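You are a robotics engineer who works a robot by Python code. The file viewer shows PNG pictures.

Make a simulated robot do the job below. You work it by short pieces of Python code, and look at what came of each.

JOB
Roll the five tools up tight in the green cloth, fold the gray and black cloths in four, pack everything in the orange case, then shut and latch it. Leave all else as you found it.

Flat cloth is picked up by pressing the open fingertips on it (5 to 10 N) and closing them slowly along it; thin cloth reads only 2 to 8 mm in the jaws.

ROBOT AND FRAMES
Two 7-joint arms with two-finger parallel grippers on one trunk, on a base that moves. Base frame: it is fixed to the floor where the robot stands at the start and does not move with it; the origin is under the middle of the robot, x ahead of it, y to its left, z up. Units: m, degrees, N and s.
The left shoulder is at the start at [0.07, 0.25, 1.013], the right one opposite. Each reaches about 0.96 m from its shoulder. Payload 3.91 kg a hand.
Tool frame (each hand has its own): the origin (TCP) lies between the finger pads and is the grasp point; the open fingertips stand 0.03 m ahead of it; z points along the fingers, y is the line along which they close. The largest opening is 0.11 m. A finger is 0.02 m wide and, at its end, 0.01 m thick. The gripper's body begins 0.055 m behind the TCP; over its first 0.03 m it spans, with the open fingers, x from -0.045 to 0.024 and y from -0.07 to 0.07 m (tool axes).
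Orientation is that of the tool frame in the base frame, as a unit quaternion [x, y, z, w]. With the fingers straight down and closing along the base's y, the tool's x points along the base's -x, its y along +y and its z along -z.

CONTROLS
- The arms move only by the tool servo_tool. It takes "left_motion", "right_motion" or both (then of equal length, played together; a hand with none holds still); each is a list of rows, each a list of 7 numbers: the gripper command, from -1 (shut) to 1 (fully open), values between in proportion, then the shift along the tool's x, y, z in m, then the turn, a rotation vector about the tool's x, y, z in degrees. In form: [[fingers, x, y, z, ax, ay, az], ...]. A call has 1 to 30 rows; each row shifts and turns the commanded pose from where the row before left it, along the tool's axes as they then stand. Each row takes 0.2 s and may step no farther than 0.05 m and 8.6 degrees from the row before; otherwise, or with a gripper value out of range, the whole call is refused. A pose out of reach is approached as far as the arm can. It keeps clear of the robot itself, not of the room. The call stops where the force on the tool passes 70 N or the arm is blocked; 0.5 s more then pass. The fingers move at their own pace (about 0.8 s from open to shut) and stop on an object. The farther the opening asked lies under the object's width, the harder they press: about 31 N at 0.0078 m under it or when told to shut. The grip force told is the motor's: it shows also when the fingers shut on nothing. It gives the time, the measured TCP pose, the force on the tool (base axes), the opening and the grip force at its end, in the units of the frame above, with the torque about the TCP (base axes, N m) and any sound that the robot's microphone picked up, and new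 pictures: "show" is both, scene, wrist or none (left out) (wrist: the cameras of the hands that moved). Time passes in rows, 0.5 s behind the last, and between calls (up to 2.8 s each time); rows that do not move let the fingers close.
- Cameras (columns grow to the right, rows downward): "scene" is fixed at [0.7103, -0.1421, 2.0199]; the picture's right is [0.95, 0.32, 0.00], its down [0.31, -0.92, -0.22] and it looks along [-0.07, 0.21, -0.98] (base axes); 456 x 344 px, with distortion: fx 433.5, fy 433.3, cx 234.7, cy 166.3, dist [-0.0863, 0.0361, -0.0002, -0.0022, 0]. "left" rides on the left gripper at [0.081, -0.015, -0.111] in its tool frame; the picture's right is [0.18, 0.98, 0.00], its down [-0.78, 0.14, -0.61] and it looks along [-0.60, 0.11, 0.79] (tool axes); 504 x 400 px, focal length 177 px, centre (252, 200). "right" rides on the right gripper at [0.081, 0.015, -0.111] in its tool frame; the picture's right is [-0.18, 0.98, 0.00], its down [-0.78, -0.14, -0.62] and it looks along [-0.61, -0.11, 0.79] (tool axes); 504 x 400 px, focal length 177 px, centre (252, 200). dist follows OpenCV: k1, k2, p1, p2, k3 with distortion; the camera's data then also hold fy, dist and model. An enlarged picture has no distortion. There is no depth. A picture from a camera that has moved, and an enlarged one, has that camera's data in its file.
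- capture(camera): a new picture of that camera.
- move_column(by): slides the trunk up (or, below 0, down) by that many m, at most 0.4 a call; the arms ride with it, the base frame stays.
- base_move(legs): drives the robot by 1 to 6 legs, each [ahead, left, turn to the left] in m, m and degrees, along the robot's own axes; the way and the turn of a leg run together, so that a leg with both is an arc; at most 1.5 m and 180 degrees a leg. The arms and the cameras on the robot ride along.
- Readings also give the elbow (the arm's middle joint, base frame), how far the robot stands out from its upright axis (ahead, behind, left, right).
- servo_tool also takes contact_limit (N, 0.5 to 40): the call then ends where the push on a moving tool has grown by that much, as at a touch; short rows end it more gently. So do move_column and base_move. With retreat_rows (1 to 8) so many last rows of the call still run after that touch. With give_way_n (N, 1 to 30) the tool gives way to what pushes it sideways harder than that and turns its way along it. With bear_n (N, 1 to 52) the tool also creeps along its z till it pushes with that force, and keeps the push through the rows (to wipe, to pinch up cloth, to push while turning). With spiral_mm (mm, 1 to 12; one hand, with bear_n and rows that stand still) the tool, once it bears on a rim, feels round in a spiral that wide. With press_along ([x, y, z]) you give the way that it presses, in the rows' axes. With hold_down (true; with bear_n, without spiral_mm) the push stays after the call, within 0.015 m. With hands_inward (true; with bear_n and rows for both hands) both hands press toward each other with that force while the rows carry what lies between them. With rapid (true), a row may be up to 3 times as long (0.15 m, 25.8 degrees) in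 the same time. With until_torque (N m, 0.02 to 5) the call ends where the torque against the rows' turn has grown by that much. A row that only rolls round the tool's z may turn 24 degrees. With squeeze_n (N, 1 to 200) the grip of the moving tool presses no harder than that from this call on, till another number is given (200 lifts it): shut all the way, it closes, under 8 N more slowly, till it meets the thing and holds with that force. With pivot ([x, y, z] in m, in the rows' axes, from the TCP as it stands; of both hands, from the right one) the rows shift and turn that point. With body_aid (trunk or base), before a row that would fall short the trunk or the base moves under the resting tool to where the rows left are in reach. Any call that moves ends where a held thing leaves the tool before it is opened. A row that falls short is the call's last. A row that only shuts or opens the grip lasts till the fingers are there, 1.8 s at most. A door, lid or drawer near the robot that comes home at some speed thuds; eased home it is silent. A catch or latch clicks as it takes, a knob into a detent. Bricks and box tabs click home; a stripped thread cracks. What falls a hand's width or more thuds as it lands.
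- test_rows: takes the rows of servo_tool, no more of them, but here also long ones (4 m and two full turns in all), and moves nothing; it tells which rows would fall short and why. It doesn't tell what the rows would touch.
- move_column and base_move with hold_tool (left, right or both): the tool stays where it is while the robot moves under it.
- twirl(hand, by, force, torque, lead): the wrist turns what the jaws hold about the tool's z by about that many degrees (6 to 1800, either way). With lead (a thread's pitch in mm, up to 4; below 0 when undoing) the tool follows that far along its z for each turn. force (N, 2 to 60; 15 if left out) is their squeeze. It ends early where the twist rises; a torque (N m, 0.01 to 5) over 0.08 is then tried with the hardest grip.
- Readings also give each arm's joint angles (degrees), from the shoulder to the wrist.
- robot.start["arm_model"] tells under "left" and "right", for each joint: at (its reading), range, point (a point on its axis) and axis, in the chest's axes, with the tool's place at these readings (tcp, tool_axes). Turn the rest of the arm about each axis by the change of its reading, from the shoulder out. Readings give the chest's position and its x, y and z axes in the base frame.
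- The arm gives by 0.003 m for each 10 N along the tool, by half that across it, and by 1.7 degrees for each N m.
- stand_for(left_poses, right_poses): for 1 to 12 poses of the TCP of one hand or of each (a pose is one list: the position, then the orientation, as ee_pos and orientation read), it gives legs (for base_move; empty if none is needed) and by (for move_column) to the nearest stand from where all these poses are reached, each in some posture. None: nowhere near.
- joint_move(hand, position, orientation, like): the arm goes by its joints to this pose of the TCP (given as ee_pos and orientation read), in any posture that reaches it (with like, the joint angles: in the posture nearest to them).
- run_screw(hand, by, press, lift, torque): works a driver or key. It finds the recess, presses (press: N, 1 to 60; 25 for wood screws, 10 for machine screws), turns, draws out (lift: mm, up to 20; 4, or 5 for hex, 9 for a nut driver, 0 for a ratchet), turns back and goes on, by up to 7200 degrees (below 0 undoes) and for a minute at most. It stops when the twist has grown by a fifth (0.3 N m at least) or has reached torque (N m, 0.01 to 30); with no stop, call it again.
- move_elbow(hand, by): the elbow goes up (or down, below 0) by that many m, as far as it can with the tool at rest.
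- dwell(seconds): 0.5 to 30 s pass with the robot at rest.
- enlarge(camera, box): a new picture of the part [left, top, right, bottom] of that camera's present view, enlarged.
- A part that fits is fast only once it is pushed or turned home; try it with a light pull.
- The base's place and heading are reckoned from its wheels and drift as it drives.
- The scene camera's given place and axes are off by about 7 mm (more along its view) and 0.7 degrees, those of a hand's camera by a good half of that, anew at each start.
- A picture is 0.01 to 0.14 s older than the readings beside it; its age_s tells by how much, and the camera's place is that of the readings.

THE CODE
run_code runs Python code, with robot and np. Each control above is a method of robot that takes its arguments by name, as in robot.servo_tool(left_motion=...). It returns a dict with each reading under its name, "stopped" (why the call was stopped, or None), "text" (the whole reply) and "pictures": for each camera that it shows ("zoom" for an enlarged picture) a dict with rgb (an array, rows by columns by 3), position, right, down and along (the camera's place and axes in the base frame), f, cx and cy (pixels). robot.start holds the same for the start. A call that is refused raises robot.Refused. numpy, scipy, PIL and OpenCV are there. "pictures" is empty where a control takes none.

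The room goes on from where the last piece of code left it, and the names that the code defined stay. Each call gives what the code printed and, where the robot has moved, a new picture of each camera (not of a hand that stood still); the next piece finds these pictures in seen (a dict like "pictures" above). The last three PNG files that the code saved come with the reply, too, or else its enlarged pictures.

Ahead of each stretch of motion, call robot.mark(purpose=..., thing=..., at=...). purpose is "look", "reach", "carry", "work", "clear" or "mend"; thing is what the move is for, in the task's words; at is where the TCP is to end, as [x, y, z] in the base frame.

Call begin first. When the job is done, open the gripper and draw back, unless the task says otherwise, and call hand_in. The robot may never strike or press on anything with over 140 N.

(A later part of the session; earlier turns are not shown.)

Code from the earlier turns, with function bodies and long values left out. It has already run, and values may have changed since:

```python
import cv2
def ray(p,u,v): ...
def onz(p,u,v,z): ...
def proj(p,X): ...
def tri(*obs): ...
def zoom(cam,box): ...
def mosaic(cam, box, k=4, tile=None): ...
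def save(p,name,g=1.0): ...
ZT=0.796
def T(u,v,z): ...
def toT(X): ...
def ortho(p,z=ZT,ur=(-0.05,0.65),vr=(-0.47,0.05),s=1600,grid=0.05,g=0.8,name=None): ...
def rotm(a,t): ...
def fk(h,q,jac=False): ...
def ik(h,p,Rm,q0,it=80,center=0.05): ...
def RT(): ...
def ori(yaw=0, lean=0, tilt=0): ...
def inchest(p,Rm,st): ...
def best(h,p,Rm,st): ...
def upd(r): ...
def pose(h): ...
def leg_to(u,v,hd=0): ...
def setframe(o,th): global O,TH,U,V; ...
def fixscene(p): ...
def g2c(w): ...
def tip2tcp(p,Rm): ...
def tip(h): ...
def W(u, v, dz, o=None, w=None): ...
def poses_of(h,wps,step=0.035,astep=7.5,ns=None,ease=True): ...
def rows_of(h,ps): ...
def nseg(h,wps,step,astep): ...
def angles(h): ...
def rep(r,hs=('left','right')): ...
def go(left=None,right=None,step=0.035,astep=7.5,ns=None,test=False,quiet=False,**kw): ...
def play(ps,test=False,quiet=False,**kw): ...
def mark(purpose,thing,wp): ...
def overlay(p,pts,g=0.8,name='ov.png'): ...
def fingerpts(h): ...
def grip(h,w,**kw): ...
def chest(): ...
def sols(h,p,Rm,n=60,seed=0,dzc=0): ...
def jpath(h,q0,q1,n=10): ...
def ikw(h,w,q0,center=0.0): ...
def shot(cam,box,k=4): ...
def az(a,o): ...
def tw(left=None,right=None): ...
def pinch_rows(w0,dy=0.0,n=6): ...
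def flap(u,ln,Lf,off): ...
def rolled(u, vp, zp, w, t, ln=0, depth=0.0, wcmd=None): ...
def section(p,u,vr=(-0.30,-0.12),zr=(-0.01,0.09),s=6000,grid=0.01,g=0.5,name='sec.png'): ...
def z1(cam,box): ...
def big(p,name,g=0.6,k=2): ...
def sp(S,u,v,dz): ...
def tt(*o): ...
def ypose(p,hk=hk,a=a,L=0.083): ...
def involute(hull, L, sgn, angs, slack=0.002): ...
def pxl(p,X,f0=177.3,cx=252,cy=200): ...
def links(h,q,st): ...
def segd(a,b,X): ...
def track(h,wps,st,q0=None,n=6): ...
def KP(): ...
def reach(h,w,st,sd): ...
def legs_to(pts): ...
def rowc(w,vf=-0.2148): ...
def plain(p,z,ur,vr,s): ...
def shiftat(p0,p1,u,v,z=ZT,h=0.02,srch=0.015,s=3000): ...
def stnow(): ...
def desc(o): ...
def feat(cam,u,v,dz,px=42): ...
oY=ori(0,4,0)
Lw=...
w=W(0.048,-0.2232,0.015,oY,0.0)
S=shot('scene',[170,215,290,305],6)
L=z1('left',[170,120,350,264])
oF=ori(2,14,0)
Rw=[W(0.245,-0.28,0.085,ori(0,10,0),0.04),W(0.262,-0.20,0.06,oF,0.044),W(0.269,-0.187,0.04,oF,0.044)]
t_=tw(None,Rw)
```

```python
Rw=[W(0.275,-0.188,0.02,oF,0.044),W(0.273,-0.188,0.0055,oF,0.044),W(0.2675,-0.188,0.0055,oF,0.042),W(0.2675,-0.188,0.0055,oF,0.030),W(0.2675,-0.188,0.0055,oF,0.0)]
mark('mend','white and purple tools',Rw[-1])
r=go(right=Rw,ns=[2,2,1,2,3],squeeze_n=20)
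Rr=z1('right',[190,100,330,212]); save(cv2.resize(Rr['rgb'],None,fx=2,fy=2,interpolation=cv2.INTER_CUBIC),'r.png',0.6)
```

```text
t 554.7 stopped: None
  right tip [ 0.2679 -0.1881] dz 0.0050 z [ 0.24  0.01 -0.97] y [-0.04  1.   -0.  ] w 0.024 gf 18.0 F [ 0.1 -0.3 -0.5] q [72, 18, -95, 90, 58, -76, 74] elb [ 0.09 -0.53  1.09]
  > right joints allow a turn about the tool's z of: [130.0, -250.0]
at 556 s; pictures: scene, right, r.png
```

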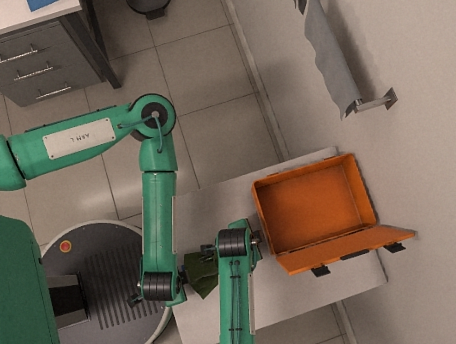

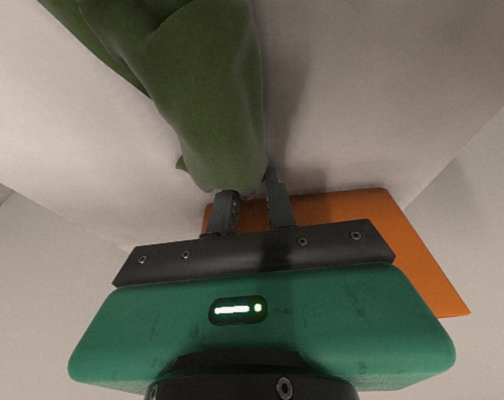

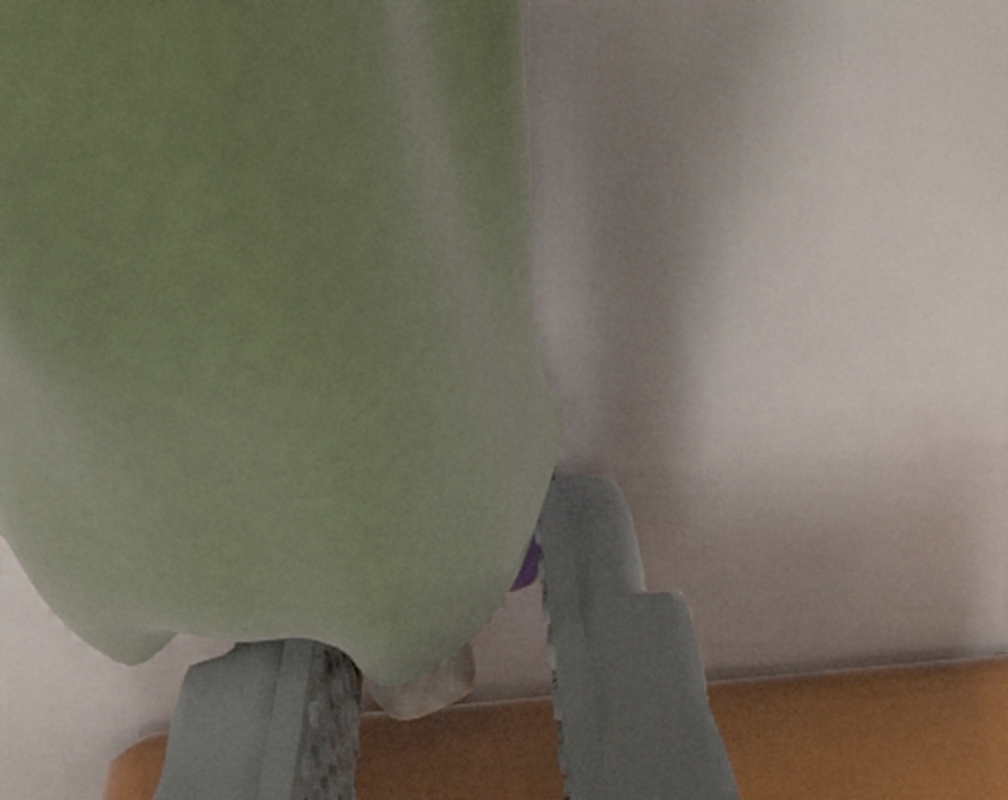

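```python
w=W(0.002,-0.2245,0.016,oY,0.0)
mark('mend','yellow tool',w)
r=go(left=[w],ns=[9],contact_limit=10); rep(r,['right'])
S=shot('scene',[160,215,290,305],6); ortho(S,z=ZT+0.012,ur=(-0.03,0.32),vr=(-0.33,-0.12),s=3500,grid=0.02,g=0.6,name='s.png')
L=z1('left',[170,120,350,264]); save(cv2.resize(L['rgb'],None,fx=2,fy=2,interpolation=cv2.INTER_CUBIC),'l.png',0.5)
```

```text
t 559.5 stopped: None
  left tip [ 0.0019 -0.2244] dz 0.0160 z [ 0.07  0.   -1.  ] y [-0.  1.  0.] w 0.015 gf 19.5 F [-0.8 -0.1 -1. ] q [74, 9, -106, 118, -117, 84, -65] elb [0.11 0.12 1.09]
  > left joints allow a turn about the tool's z of: [120.0, -260.0]
t 559.5 stopped: None
  right tip [ 0.2678 -0.1882] dz 0.0050 z [ 0.24  0.01 -0.97] y [-0.04  1.   -0.  ] w 0.024 gf 17.1 F [-0.1 -0.  -0.6] q [72, 18, -95, 90, 58, -76, 74] elb [ 0.09 -0.53  1.09]
  > left joints allow a turn about the tool's z of: [120.0, -260.0]
at 565 s; pictures: scene, left, s.png, l.png
```

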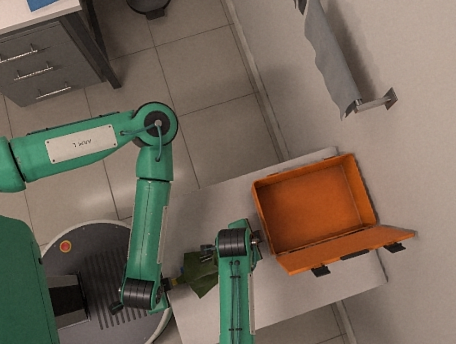

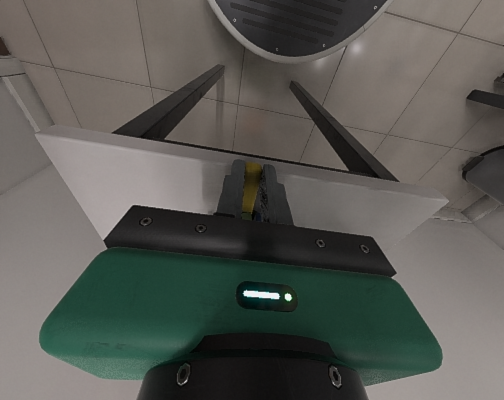

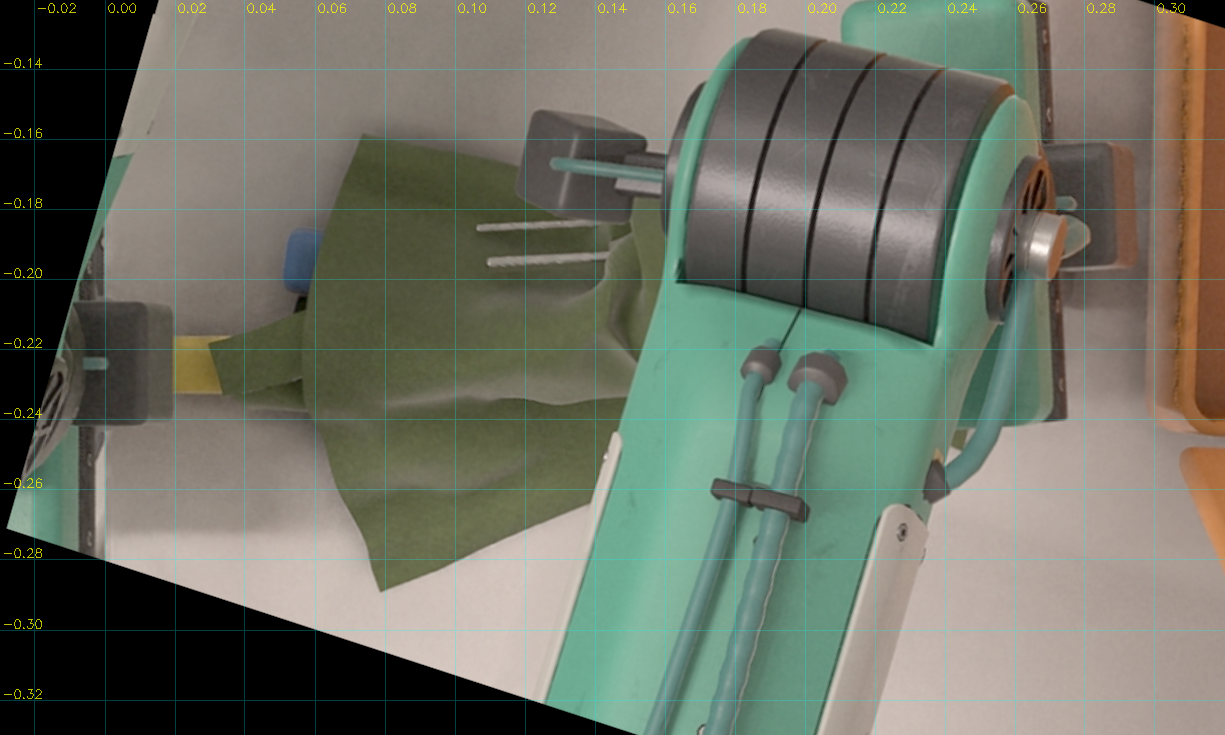

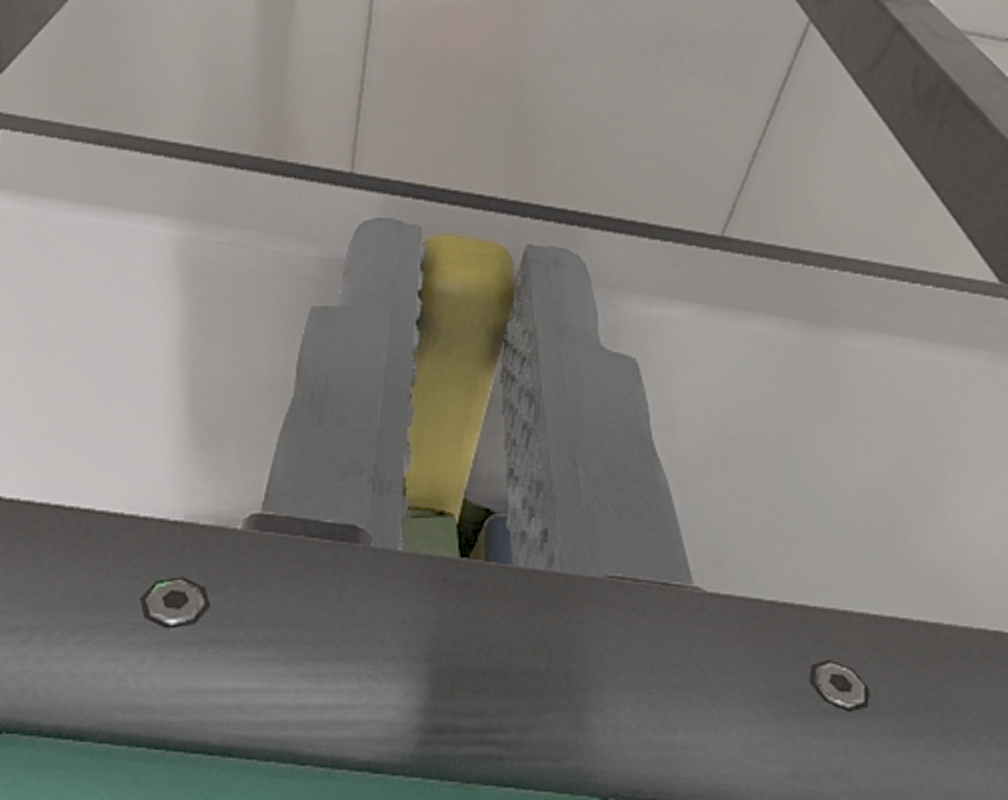

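```python
Lw=[W(-0.06,-0.2245,0.016,oY,0.0),W(-0.128,-0.2245,0.018,oY,0.0),W(-0.125,-0.27,0.045,oY,0.0),W(-0.04,-0.385,0.045,oY,0.0),W(0.03,-0.397,0.03,oY,0.0),W(0.035,-0.397,0.0145,oY,0.0)]
t_=tw(Lw); print(track('left',Lw,stnow()))
if 'every row' in t_['text']:
    mark('mend','yellow tool',Lw[-1])
    r=go(left=Lw[:2],ns=[5,4])
    s=z1('scene',[130,215,290,335]); ortho(s,z=ZT+0.012,ur=(-0.15,0.32),vr=(-0.36,-0.12),s=2500,grid=0.02,g=0.6,name='s.png')
```

```text
every row is in reach
[([78, 3, -113, 123, -117, 80, -52], np.float64(0.0), [0.13, 0.07, 1.12], [-0.08, -0.22, 1.03], np.float64(0.34)), ([77, -4, -117, 128, -119, 82, -40], np.float64(0.0), [0.12, 0.02, 1.11], [-0.14, -0.22, 1.03], np.float64(0.345)), ([82, -11, -113, 123, -111, 80, -40], np.float64(0.0), [0.12, -0.02, 1.15], [-0.14, -0.27, 1.06], np.float64(0.319)), ([82, -17, -108, 98, -103, 77, -59], np.float64(0.0), [0.1, -0.06, 1.16], [-0.06, -0.38, 1.06], np.float64(0.274)), ([81, -15, -107, 89, -103, 76, -71], np.float64(0.0), [0.11, -0.05, 1.14], [0.01, -0.4, 1.05], np.float64(0.246)), ([78, -15, -108, 87, -105, 76, -72], np.float64(0.0), [0.1, -0.05, 1.13], [0.02, -0.4, 1.03], np.float64(0.245))]
t 571.3 stopped: None
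  left tip [-0.1279 -0.2248] dz 0.0192 z [ 0.07  0.   -1.  ] y [-0.  1.  0.] w 0.015 gf 19.1 F [-1.  -0.3 -1.2] q [68, -1, -111, 128, -123, 92, -45] elb [0.1  0.05 1.05]
  > left joints allow a turn about the tool's z of: [140.0, -240.0]
at 572 s; pictures: scene, left, s.png
```

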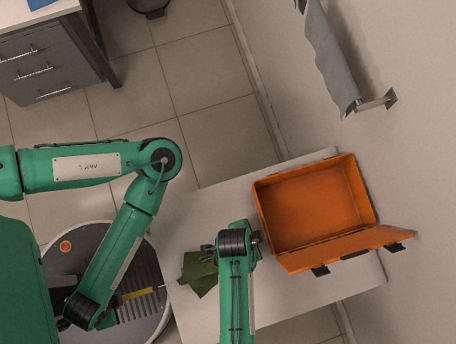

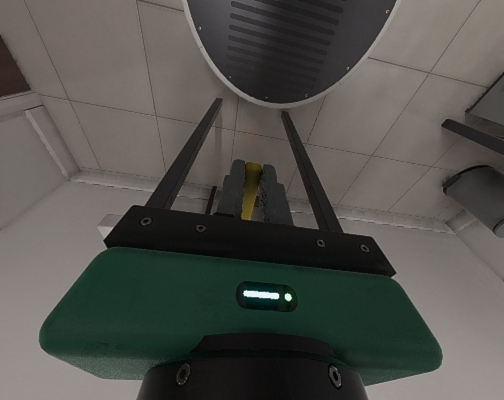

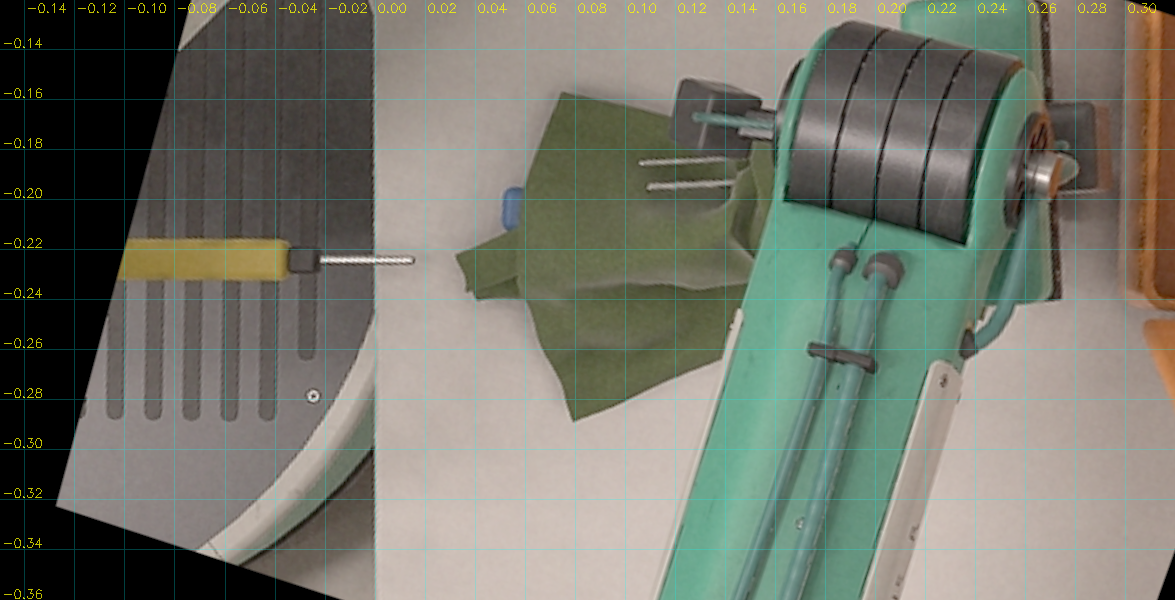

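```python
Lw=[W(-0.115,-0.28,0.04,oY,0.0),W(-0.04,-0.385,0.04,oY,0.0),W(0.018,-0.397,0.028,oY,0.0),W(0.022,-0.397,0.0135,oY,0.0)]
t_=tw(Lw)
if 'every row' in t_['text']:
    mark('mend','yellow tool',Lw[-1])
    r=go(left=Lw,ns=[2,4,2,3])
    if not r['stopped']:
        Lw=[W(0.022,-0.397,0.0135,oY,0.026),W(0.015,-0.397,0.05,oY,0.028),W(0.0,-0.30,0.06,oY,0.028),W(0.02,-0.208,0.045,oY,0.028)]
        mark('mend','blue tool',Lw[-1])
        r=go(left=Lw,ns=[1,2,3,3])
    L=z1('left',[180,130,330,250]); save(cv2.resize(L['rgb'],None,fx=2,fy=2,interpolation=cv2.INTER_CUBIC),'l.png',0.5)
    a=ortho(L,z=ZT+0.012,ur=(0.02,0.10),vr=(-0.26,-0.16),s=7000,grid=0.01,g=0.5)
    b=ortho(L,z=ZT+0.027,ur=(0.02,0.10),vr=(-0.26,-0.16),s=7000,grid=0.01,g=0.5)
    save(np.hstack([a,b]),'a.png')
```

```text
every row is in reach
t 579.6 stopped: None
  left tip [ 0.0214 -0.3982] dz 0.0129 z [ 0.07  0.   -1.  ] y [0. 1. 0.] w 0.015 gf 19.5 F [-0.4 -0.2  0.8] q [70, -14, -101, 88, -113, 85, -73] elb [ 0.09 -0.04  1.08]
  > left joints allow a turn about the tool's z of: [100.0, -190.0]
t 582.4 stopped: None
  left tip [ 0.0195 -0.2072] dz 0.0442 z [ 0.07 -0.01 -1.  ] y [-0.    1.   -0.01] w 0.027 gf 0.1 F [-0.7 -0.5 -0.7] q [74, 13, -101, 120, -115, 86, -69] elb [0.11 0.15 1.1 ]
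  > left joints allow a turn about the tool's z of: [110.0, -260.0]
at 584 s; pictures: scene, left, l.png, a.png
```

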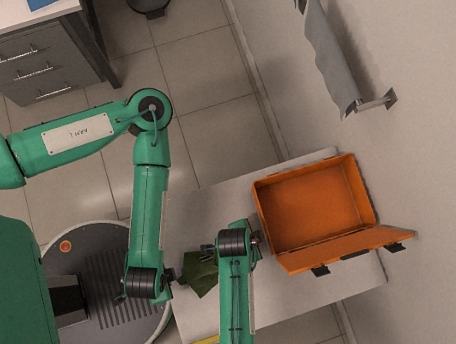

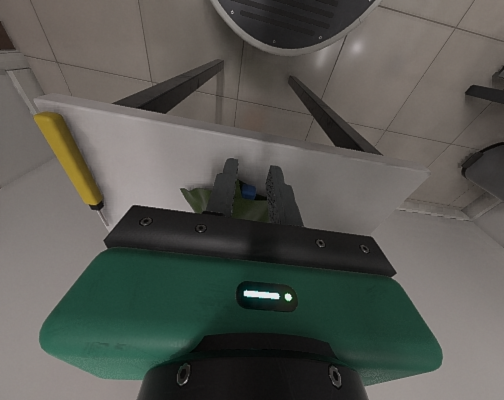

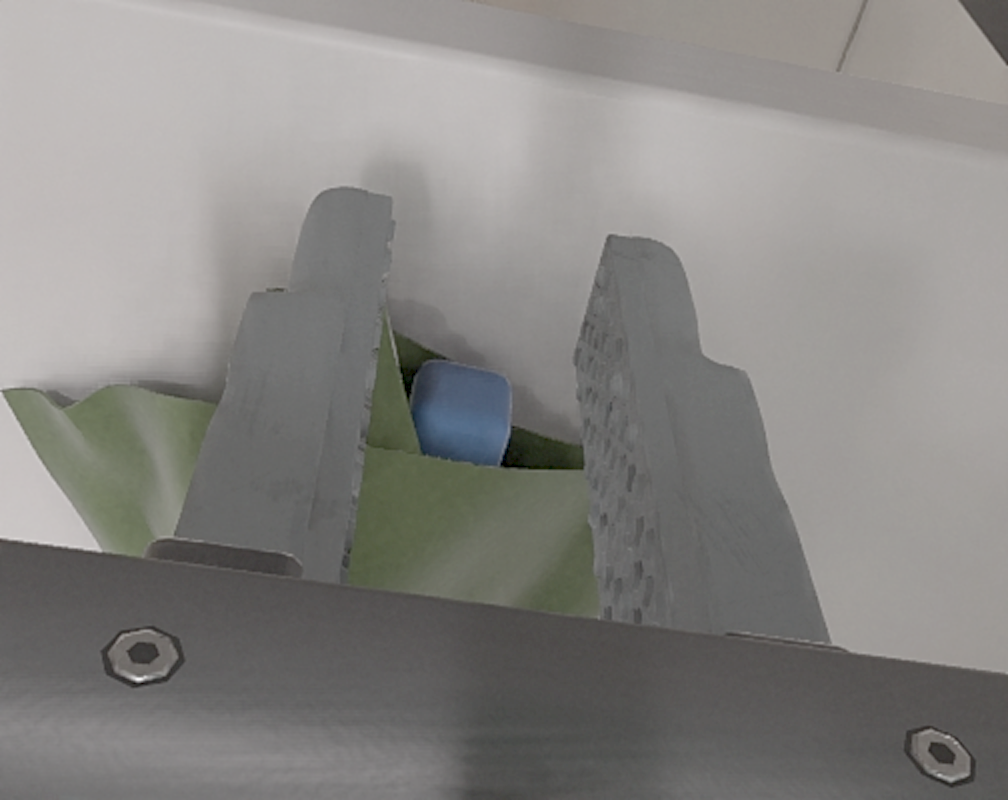

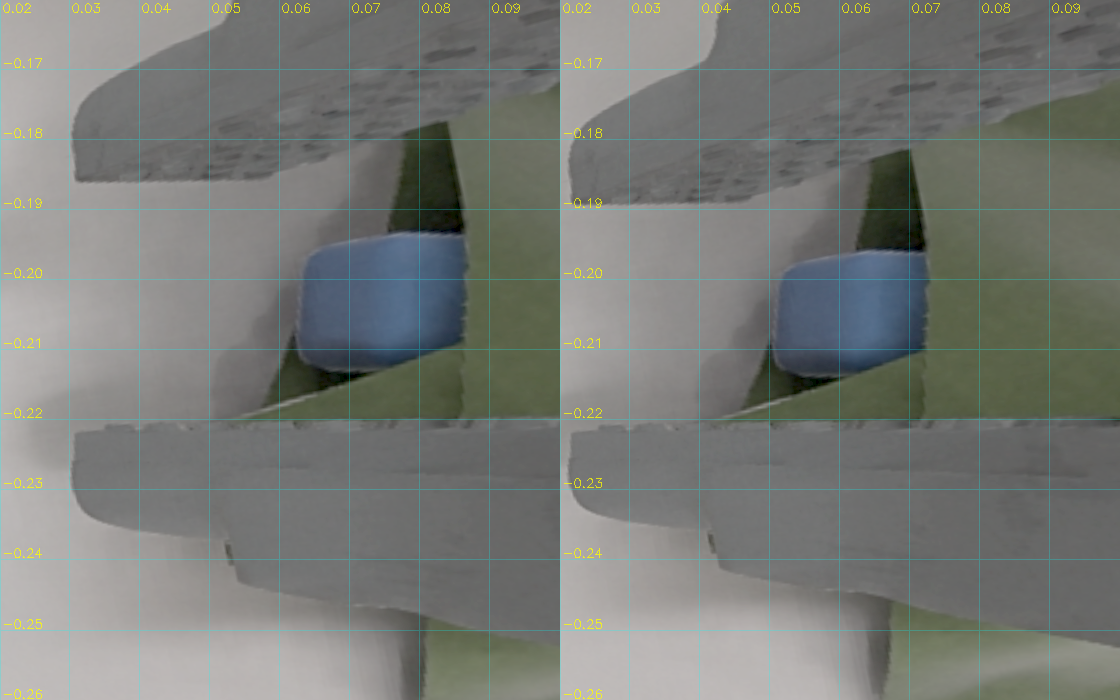

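```python
Lw=[W(0.043,-0.190,0.028,oY,0.025),W(0.046,-0.190,0.0145,oY,0.025),W(0.048,-0.2045,0.0145,oY,0.025),W(0.068,-0.2045,0.0145,oY,0.025)]
mark('mend','blue tool',Lw[-1])
r=go(left=Lw,ns=[2,1,2,3],quiet=True)
grip('left',0.0,squeeze_n=20)
w=W(0.02,-0.2045,0.016,oY,0.0)
r=go(left=[w],ns=[8],contact_limit=10); rep(r,['right'])
s=z1('scene',[160,215,290,312]); ortho(s,z=ZT+0.012,ur=(-0.03,0.32),vr=(-0.36,-0.12),s=3000,grid=0.02,g=0.6,name='s.png')
L=z1('left',[170,120,350,264]); save(cv2.resize(L['rgb'],None,fx=2,fy=2,interpolation=cv2.INTER_CUBIC),'l.png',0.5)
```

```text
t 588.4 stopped: None
  left tip [ 0.0681 -0.2039] dz 0.0141 z [ 0.07  0.01 -1.  ] y [-0.    1.    0.01] w 0.0171 gf 17.8 F [-0.7 -0.4 -0.7] q [73, 14, -102, 112, -116, 83, -77] elb [0.11 0.15 1.09]
  > left joints allow a turn about the tool's z of: [100.0, -280.0]
t 591.4 stopped: None
  left tip [ 0.0205 -0.2044] dz 0.0159 z [ 0.07 -0.   -1.  ] y [ 0.  1. -0.] w 0.0171 gf 18.3 F [ 1.7  0.1 -1.1] q [72, 13, -104, 118, -118, 85, -70] elb [0.11 0.15 1.08]
  > left joints allow a turn about the tool's z of: [110.0, -270.0]
t 591.4 stopped: None
  right tip [ 0.2675 -0.188 ] dz 0.0049 z [ 0.25  0.01 -0.97] y [-0.05  1.   -0.01] w 0.0135 gf 18.3 F [-2.9 -0.4 -0.1] q [72, 18, -95, 90, 58, -76, 74] elb [ 0.09 -0.53  1.09]
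  > left joints allow a turn about the tool's z of: [110.0, -270.0]
at 592 s; pictures: scene, right, left, s.png, l.png
```

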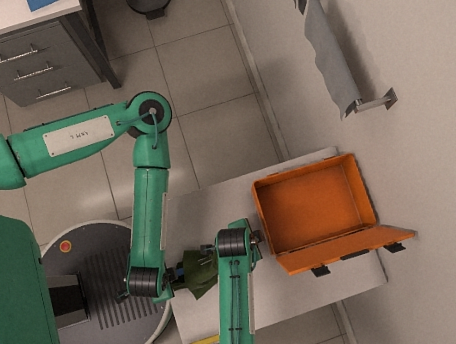

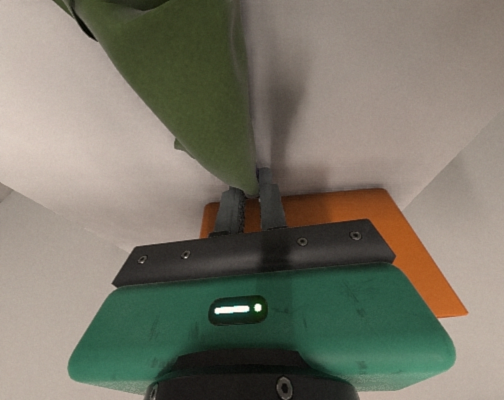

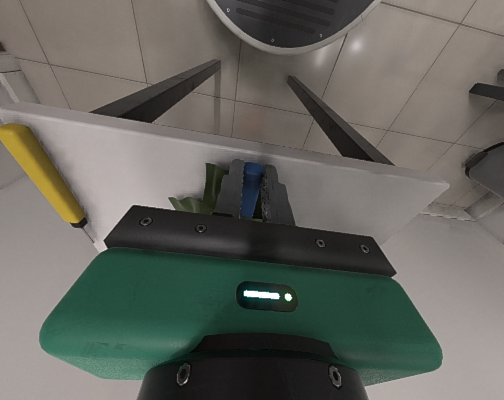

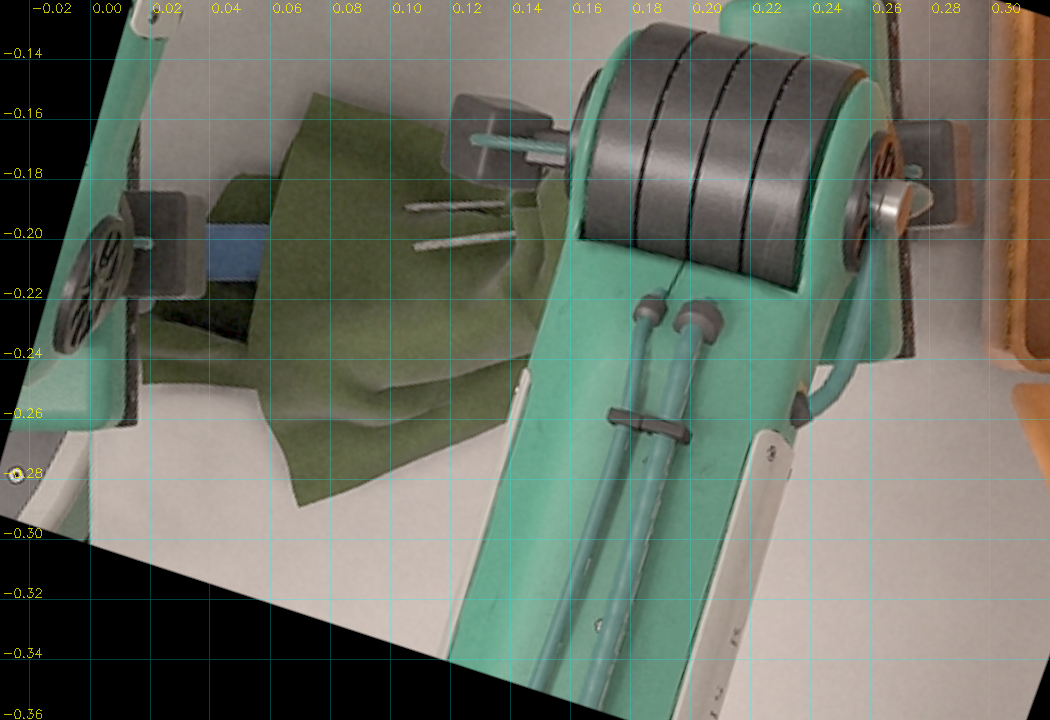

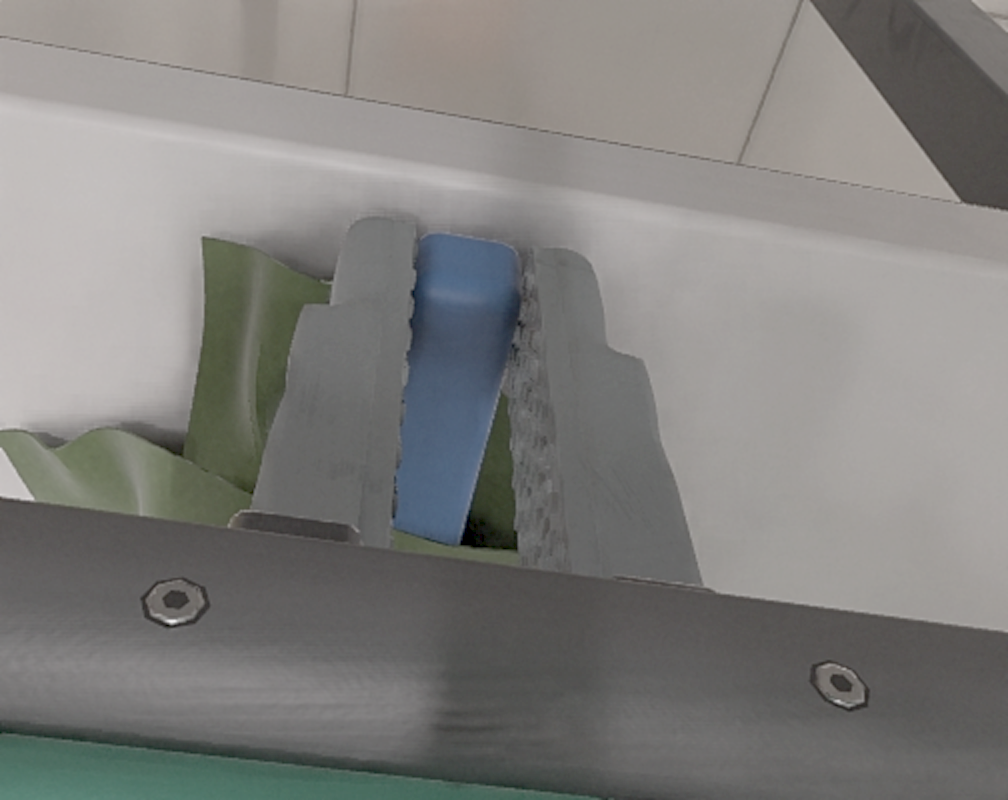

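```python
w=W(-0.002,-0.2045,0.016,oY,0.0)
r=go(left=[w],ns=[6],contact_limit=5); rep(r,['right'])
s=z1('scene',[160,215,290,312]); ortho(s,z=ZT+0.012,ur=(-0.03,0.32),vr=(-0.36,-0.12),s=3000,grid=0.02,g=0.6,name='s.png')
Rr=z1('right',[50,0,330,224]); save(cv2.resize(Rr['rgb'],None,fx=2,fy=2,interpolation=cv2.INTER_CUBIC),'r.png',0.55)
```

```text
t 594.0 stopped: stopped in row 6 (left hand): the force on the tool changed by as much as was asked; the commanded pose now lies on the row's line, as far along as the tool got
  left tip [ 0.0038 -0.2041] dz 0.0167 z [ 0.07  0.   -1.  ] y [0. 1. 0.] w 0.0171 gf 17.9 F [-0.5 -0.5 -1. ] q [71, 12, -104, 120, -119, 86, -67] elb [0.11 0.14 1.08]
  > left joints allow a turn about the tool's z of: [120.0, -260.0]
  > stopped in row 6 (left hand): the force on the tool changed by as much as was asked; the commanded pose now lies on the row's line, as far along as the tool got
t 594.0 stopped: stopped in row 6 (left hand): the force on the tool changed by as much as was asked; the commanded pose now lies on the row's line, as far along as the tool got
  right tip [ 0.2663 -0.1875] dz 0.0050 z [ 0.24  0.01 -0.97] y [-0.05  1.   -0.01] w 0.0126 gf 18.6 F [-0.3 -0.  -0.2] q [72, 18, -95, 90, 58, -76, 74] elb [ 0.09 -0.53  1.09]
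  > left joints allow a turn about the tool's z of: [120.0, -260.0]
  > stopped in row 6 (left hand): the force on the tool changed by as much as was asked; the commanded pose now lies on the row's line, as far along as the tool got
at 594 s; pictures: scene, left, s.png, r.png
```

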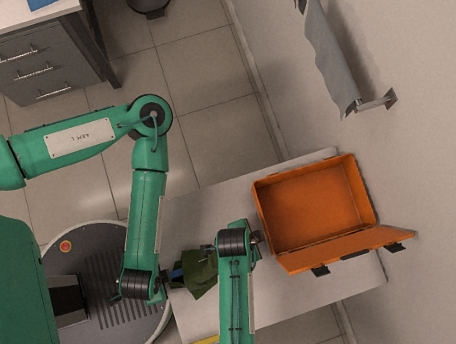

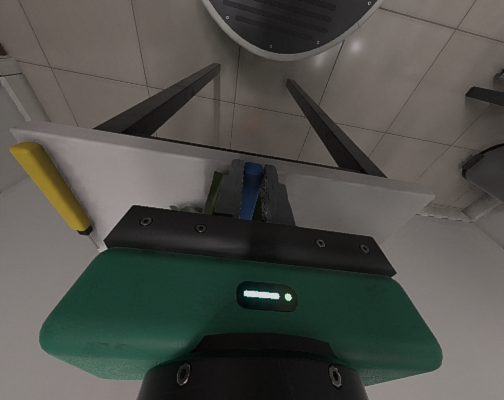

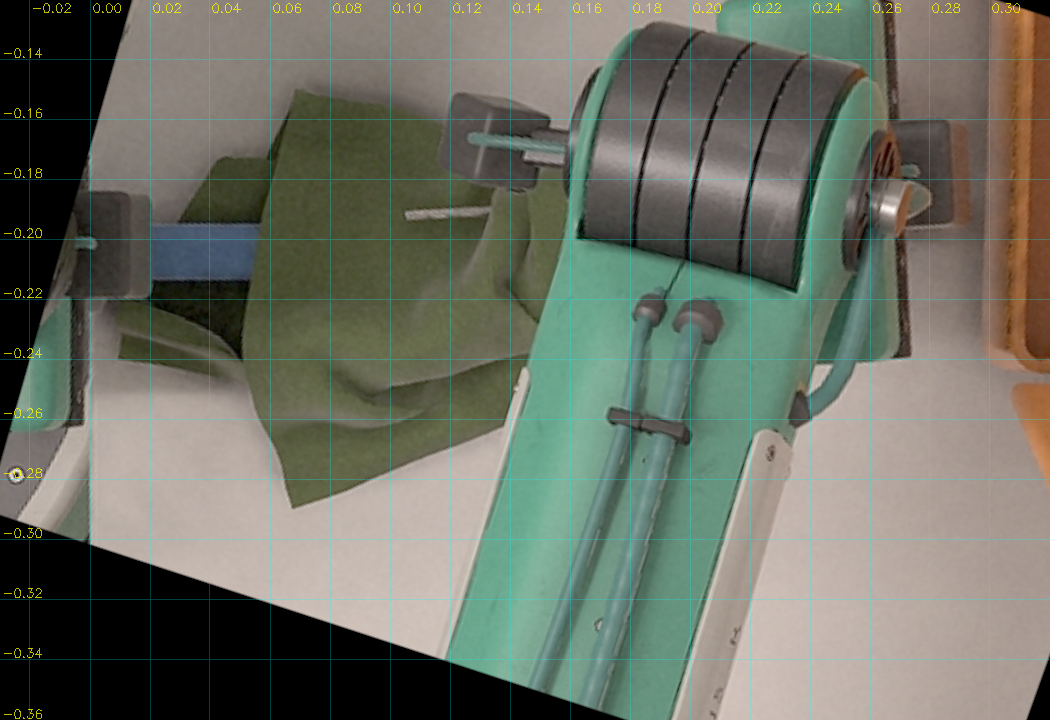

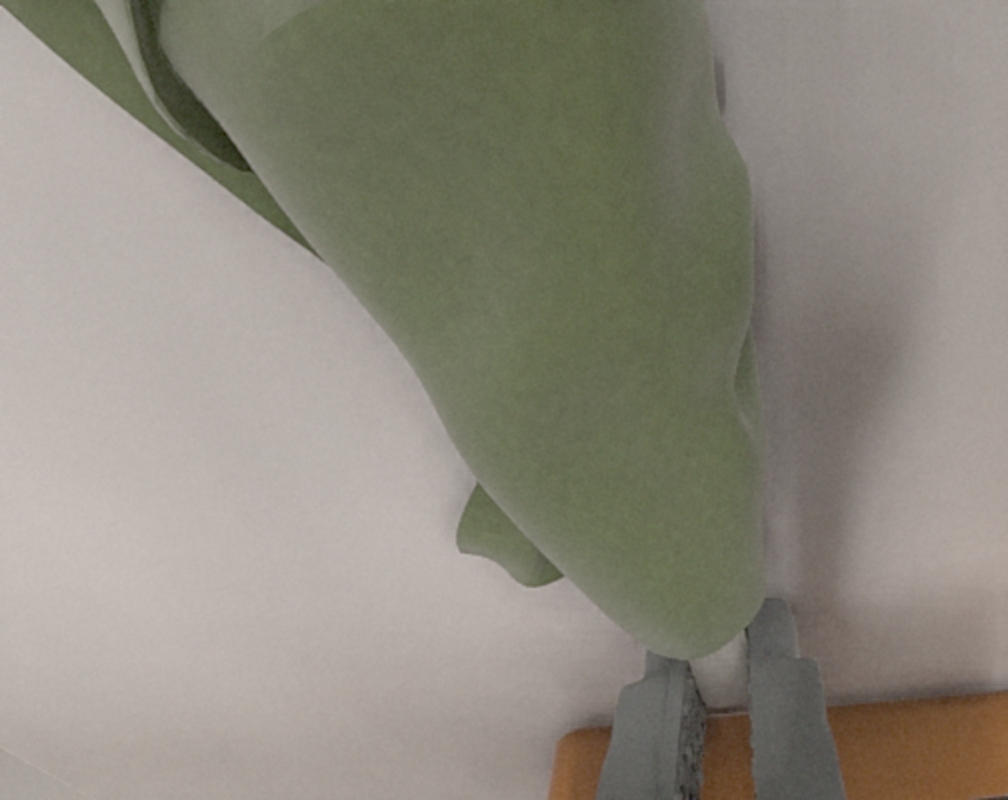

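```python
w=W(-0.05,-0.2045,0.017,oY,0.0)
r=go(left=[w],ns=[8],contact_limit=6); rep(r,['right'])
s=z1('scene',[140,215,290,327]); ortho(s,z=ZT+0.012,ur=(-0.1,0.32),vr=(-0.36,-0.12),s=2800,grid=0.02,g=0.6,name='s.png')
```

```text
t 597.1 stopped: stopped in row 8 (left hand): the force on the tool changed by as much as was asked; the commanded pose now lies on the row's line, as far along as the tool got
  left tip [-0.0451 -0.205 ] dz 0.0159 z [ 0.08 -0.   -1.  ] y [-0.  1. -0.] w 0.0171 gf 18.1 F [ 1.8 -0.4 -0.7] q [69, 10, -106, 125, -122, 89, -60] elb [0.1  0.12 1.07]
  > left joints allow a turn about the tool's z of: [130.0, -250.0]
  > stopped in row 8 (left hand): the force on the tool changed by as much as was asked; the commanded pose now lies on the row's line, as far along as the tool got
t 597.1 stopped: stopped in row 8 (left hand): the force on the tool changed by as much as was asked; the commanded pose now lies on the row's line, as far along as the tool got
  right tip [ 0.2642 -0.1875] dz 0.0046 z [ 0.23  0.01 -0.97] y [-0.05  1.   -0.01] w 0.0126 gf 18.0 F [-2.9 -0.  -0.4] q [72, 18, -95, 90, 59, -76, 74] elb [ 0.09 -0.53  1.09]
  > left joints allow a turn about the tool's z of: [130.0, -250.0]
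  > stopped in row 8 (left hand): the force on the tool changed by as much as was asked; the commanded pose now lies on the row's line, as far along as the tool got
at 597 s; pictures: scene, left, s.png
```

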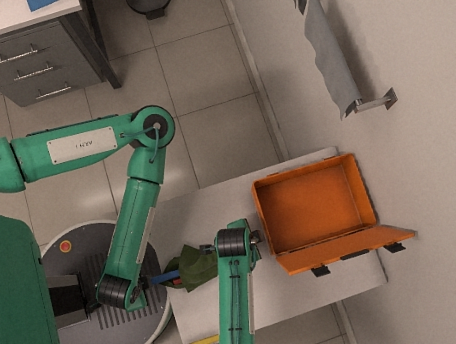

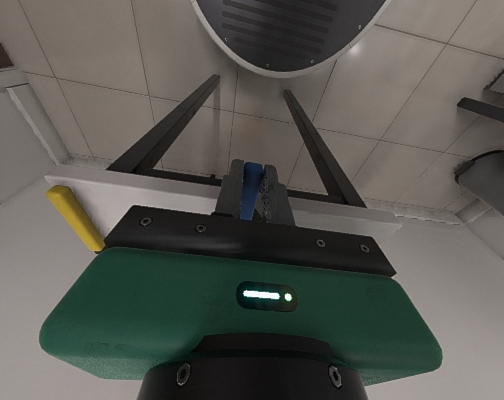

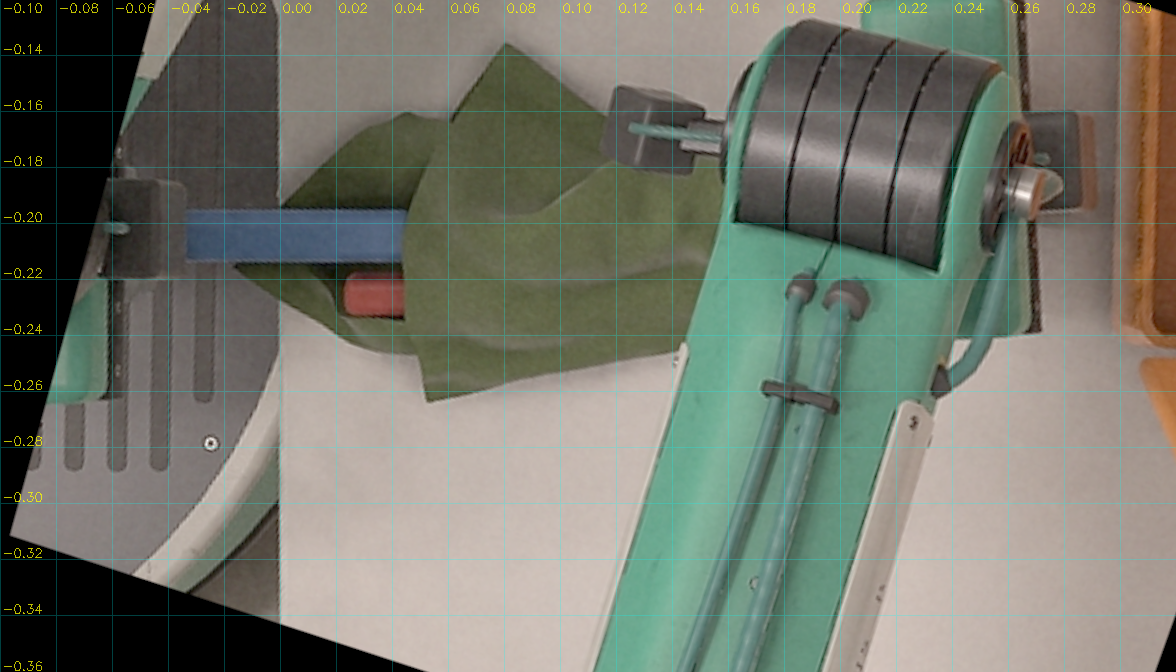

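```python
Rr=shot('right',[50,0,330,224],4); save(Rr,'r.png',0.55)
L=shot('left',[215,150,300,228],6); save(L,'l.png',0.45)
```

```text
at 597 s; pictures: r.png, l.png
```

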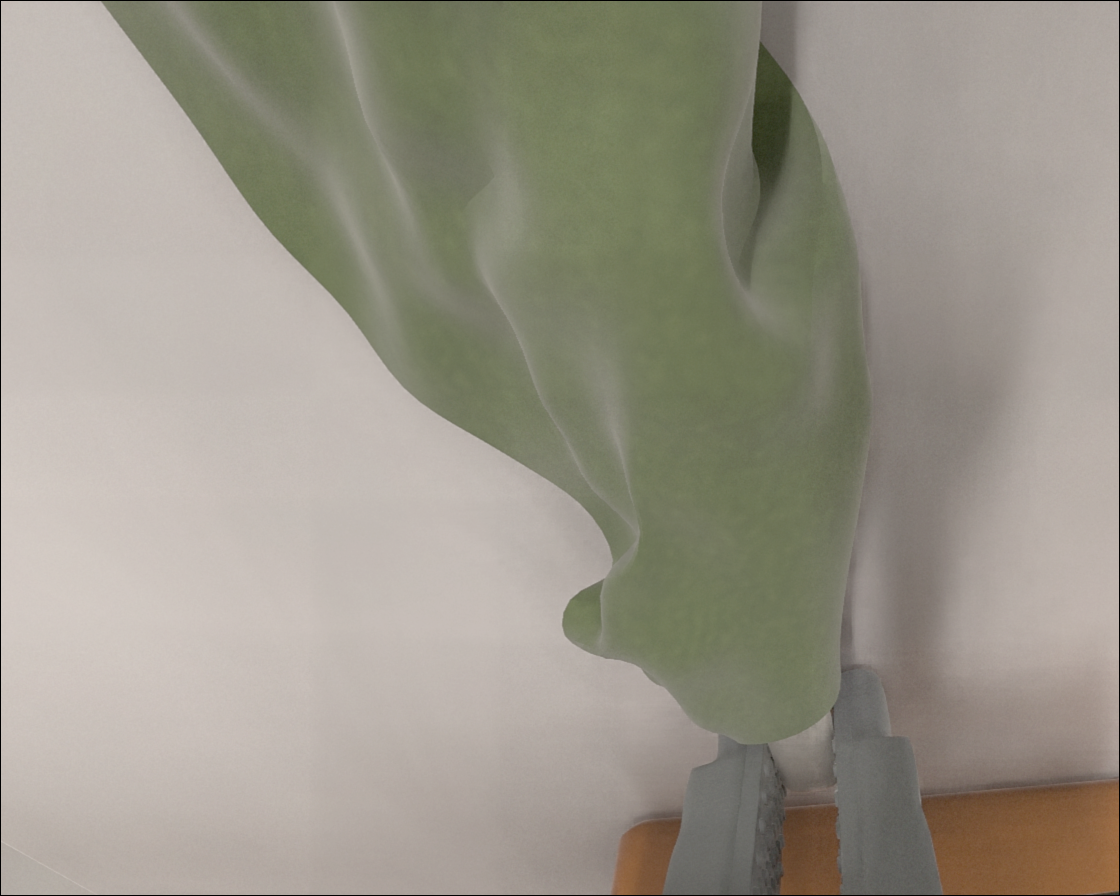

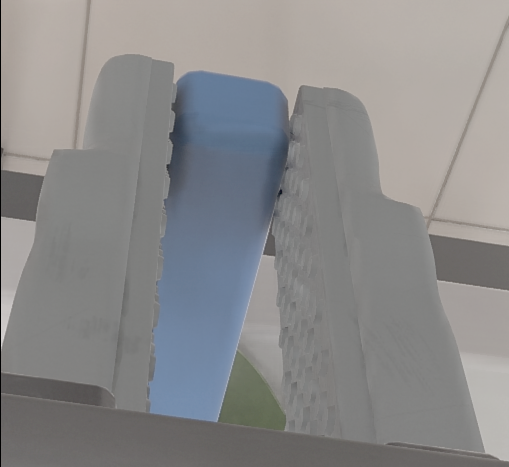

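```python
w=W(-0.085,-0.2045,0.017,oY,0.0)
r=go(left=[w],ns=[8],contact_limit=9); rep(r,['right'])
s=z1('scene',[140,215,290,327]); ortho(s,z=ZT+0.012,ur=(-0.1,0.32),vr=(-0.36,-0.12),s=2800,grid=0.02,g=0.6,name='s.png')
Rr=z1('right',[50,0,330,224]); save(cv2.resize(Rr['rgb'],None,fx=2,fy=2,interpolation=cv2.INTER_CUBIC),'r.png',0.55)
```

```text
t 599.4 stopped: None
  left tip [-0.0855 -0.2041] dz 0.0183 z [ 0.06 -0.   -1.  ] y [-0.  1. -0.] w 0.0171 gf 17.8 F [-0.7 -0.3 -1. ] q [67, 7, -108, 128, -123, 91, -54] elb [0.1  0.11 1.05]
  > left joints allow a turn about the tool's z of: [140.0, -250.0]
t 599.4 stopped: None
  right tip [ 0.2647 -0.1876] dz 0.0047 z [ 0.23  0.01 -0.97] y [-0.05  1.   -0.  ] w 0.0126 gf 18.1 F [-0.   0.1 -0.3] q [72, 18, -95, 90, 59, -76, 74] elb [ 0.09 -0.53  1.09]
  > left joints allow a turn about the tool's z of: [140.0, -250.0]
at 599 s; pictures: scene, left, s.png, r.png
```

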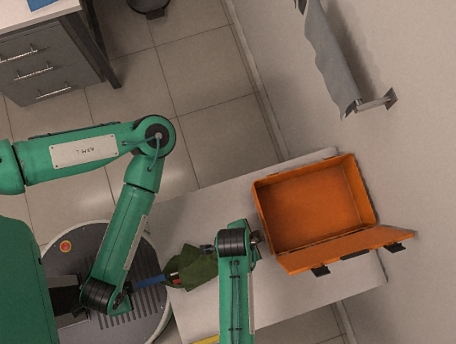

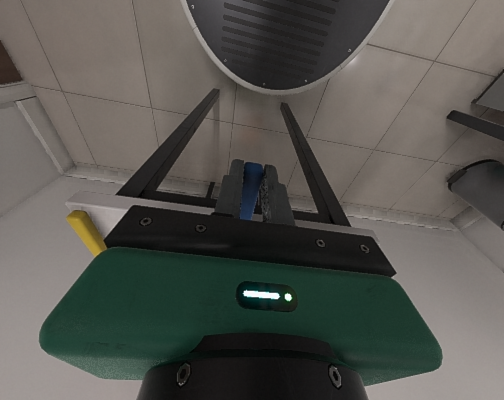

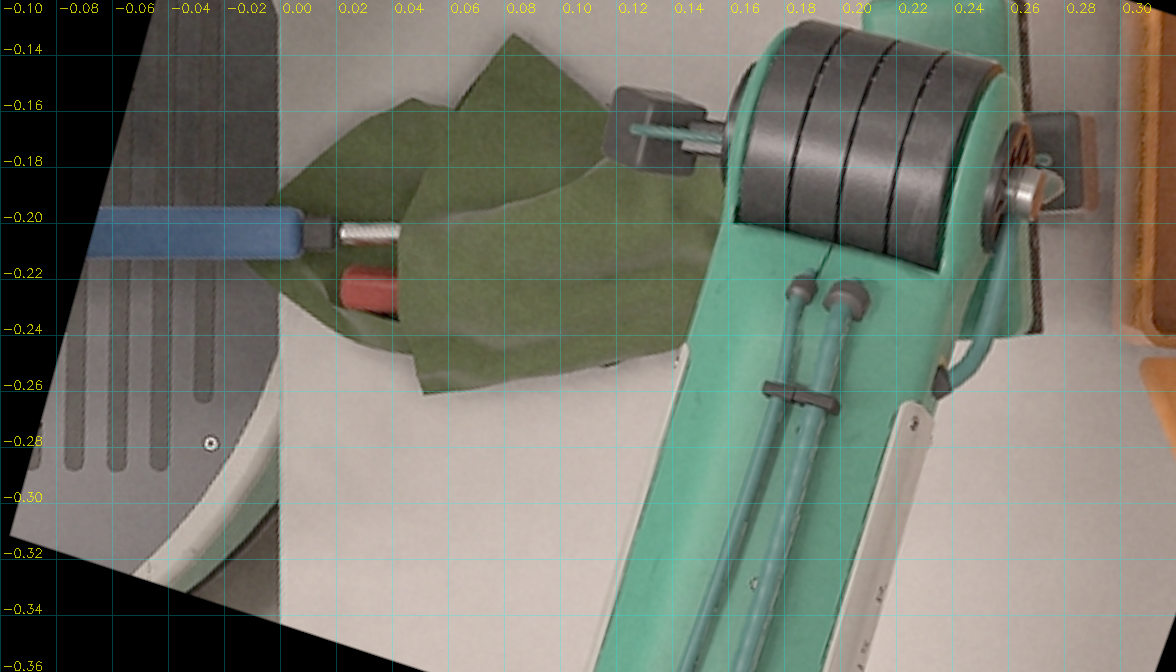

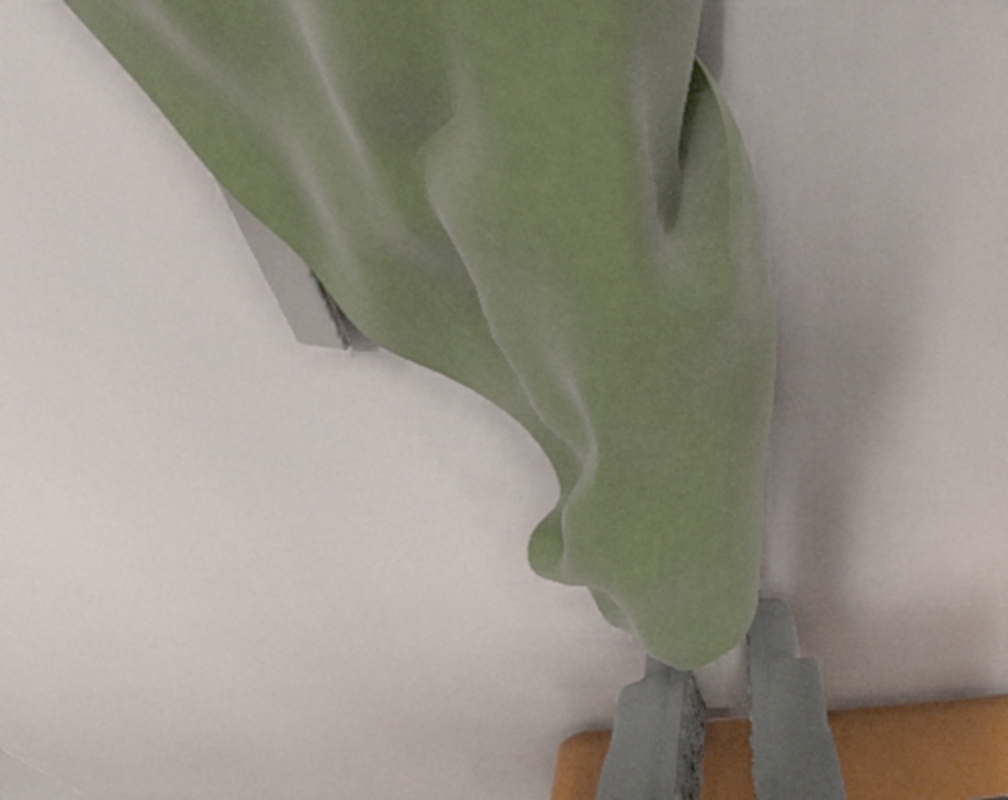

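```python
Lw=[W(-0.125,-0.21,0.022,oY,0.0),W(-0.115,-0.28,0.04,oY,0.0),W(-0.03,-0.358,0.04,oY,0.0),W(0.022,-0.364,0.028,oY,0.0),W(0.026,-0.364,0.014,oY,0.0)]
t_=tw(Lw)
if 'every row' in t_['text']:
    mark('mend','blue tool',Lw[-1])
    r=go(left=Lw,ns=[2,2,3,2,3])
    if not r['stopped']:
        Lw=[W(0.026,-0.364,0.014,oY,0.024),W(0.02,-0.364,0.05,oY,0.024),W(0.012,-0.29,0.06,oY,0.024),W(0.02,-0.225,0.048,oY,0.024)]
        mark('mend','red tool',Lw[-1])
        r=go(left=Lw,ns=[1,2,2,3])
    L=z1('left',[180,110,330,230]); save(cv2.resize(L['rgb'],None,fx=2,fy=2,interpolation=cv2.INTER_CUBIC),'l.png',0.5)
    a=ortho(L,z=ZT+0.012,ur=(0.0,0.08),vr=(-0.27,-0.18),s=7000,grid=0.01,g=0.5)
    b=ortho(L,z=ZT+0.023,ur=(0.0,0.08),vr=(-0.27,-0.18),s=7000,grid=0.01,g=0.5)
    save(np.hstack([a,b]),'a.png')
```

```text
every row is in reach
t 602.3 stopped: None
  left tip [ 0.0259 -0.3645] dz 0.0128 z [ 0.07  0.01 -1.  ] y [-0.    1.    0.01] w 0.0171 gf 17.9 F [-0.7 -0.3  0.4] q [68, -9, -99, 94, -116, 87, -73] elb [ 0.09 -0.01  1.06]
  > left joints allow a turn about the tool's z of: [100.0, -200.0]
t 604.4 stopped: None
  left tip [ 0.0206 -0.2245] dz 0.0480 z [ 0.07 -0.   -1.  ] y [ 0.01  1.   -0.  ] w 0.024 gf 0.1 F [-1.  -0.6 -0.6] q [72, 11, -98, 118, -116, 89, -70] elb [0.11 0.13 1.08]
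  > left joints allow a turn about the tool's z of: [110.0, -260.0]
at 604 s; pictures: scene, left, l.png, a.png
```

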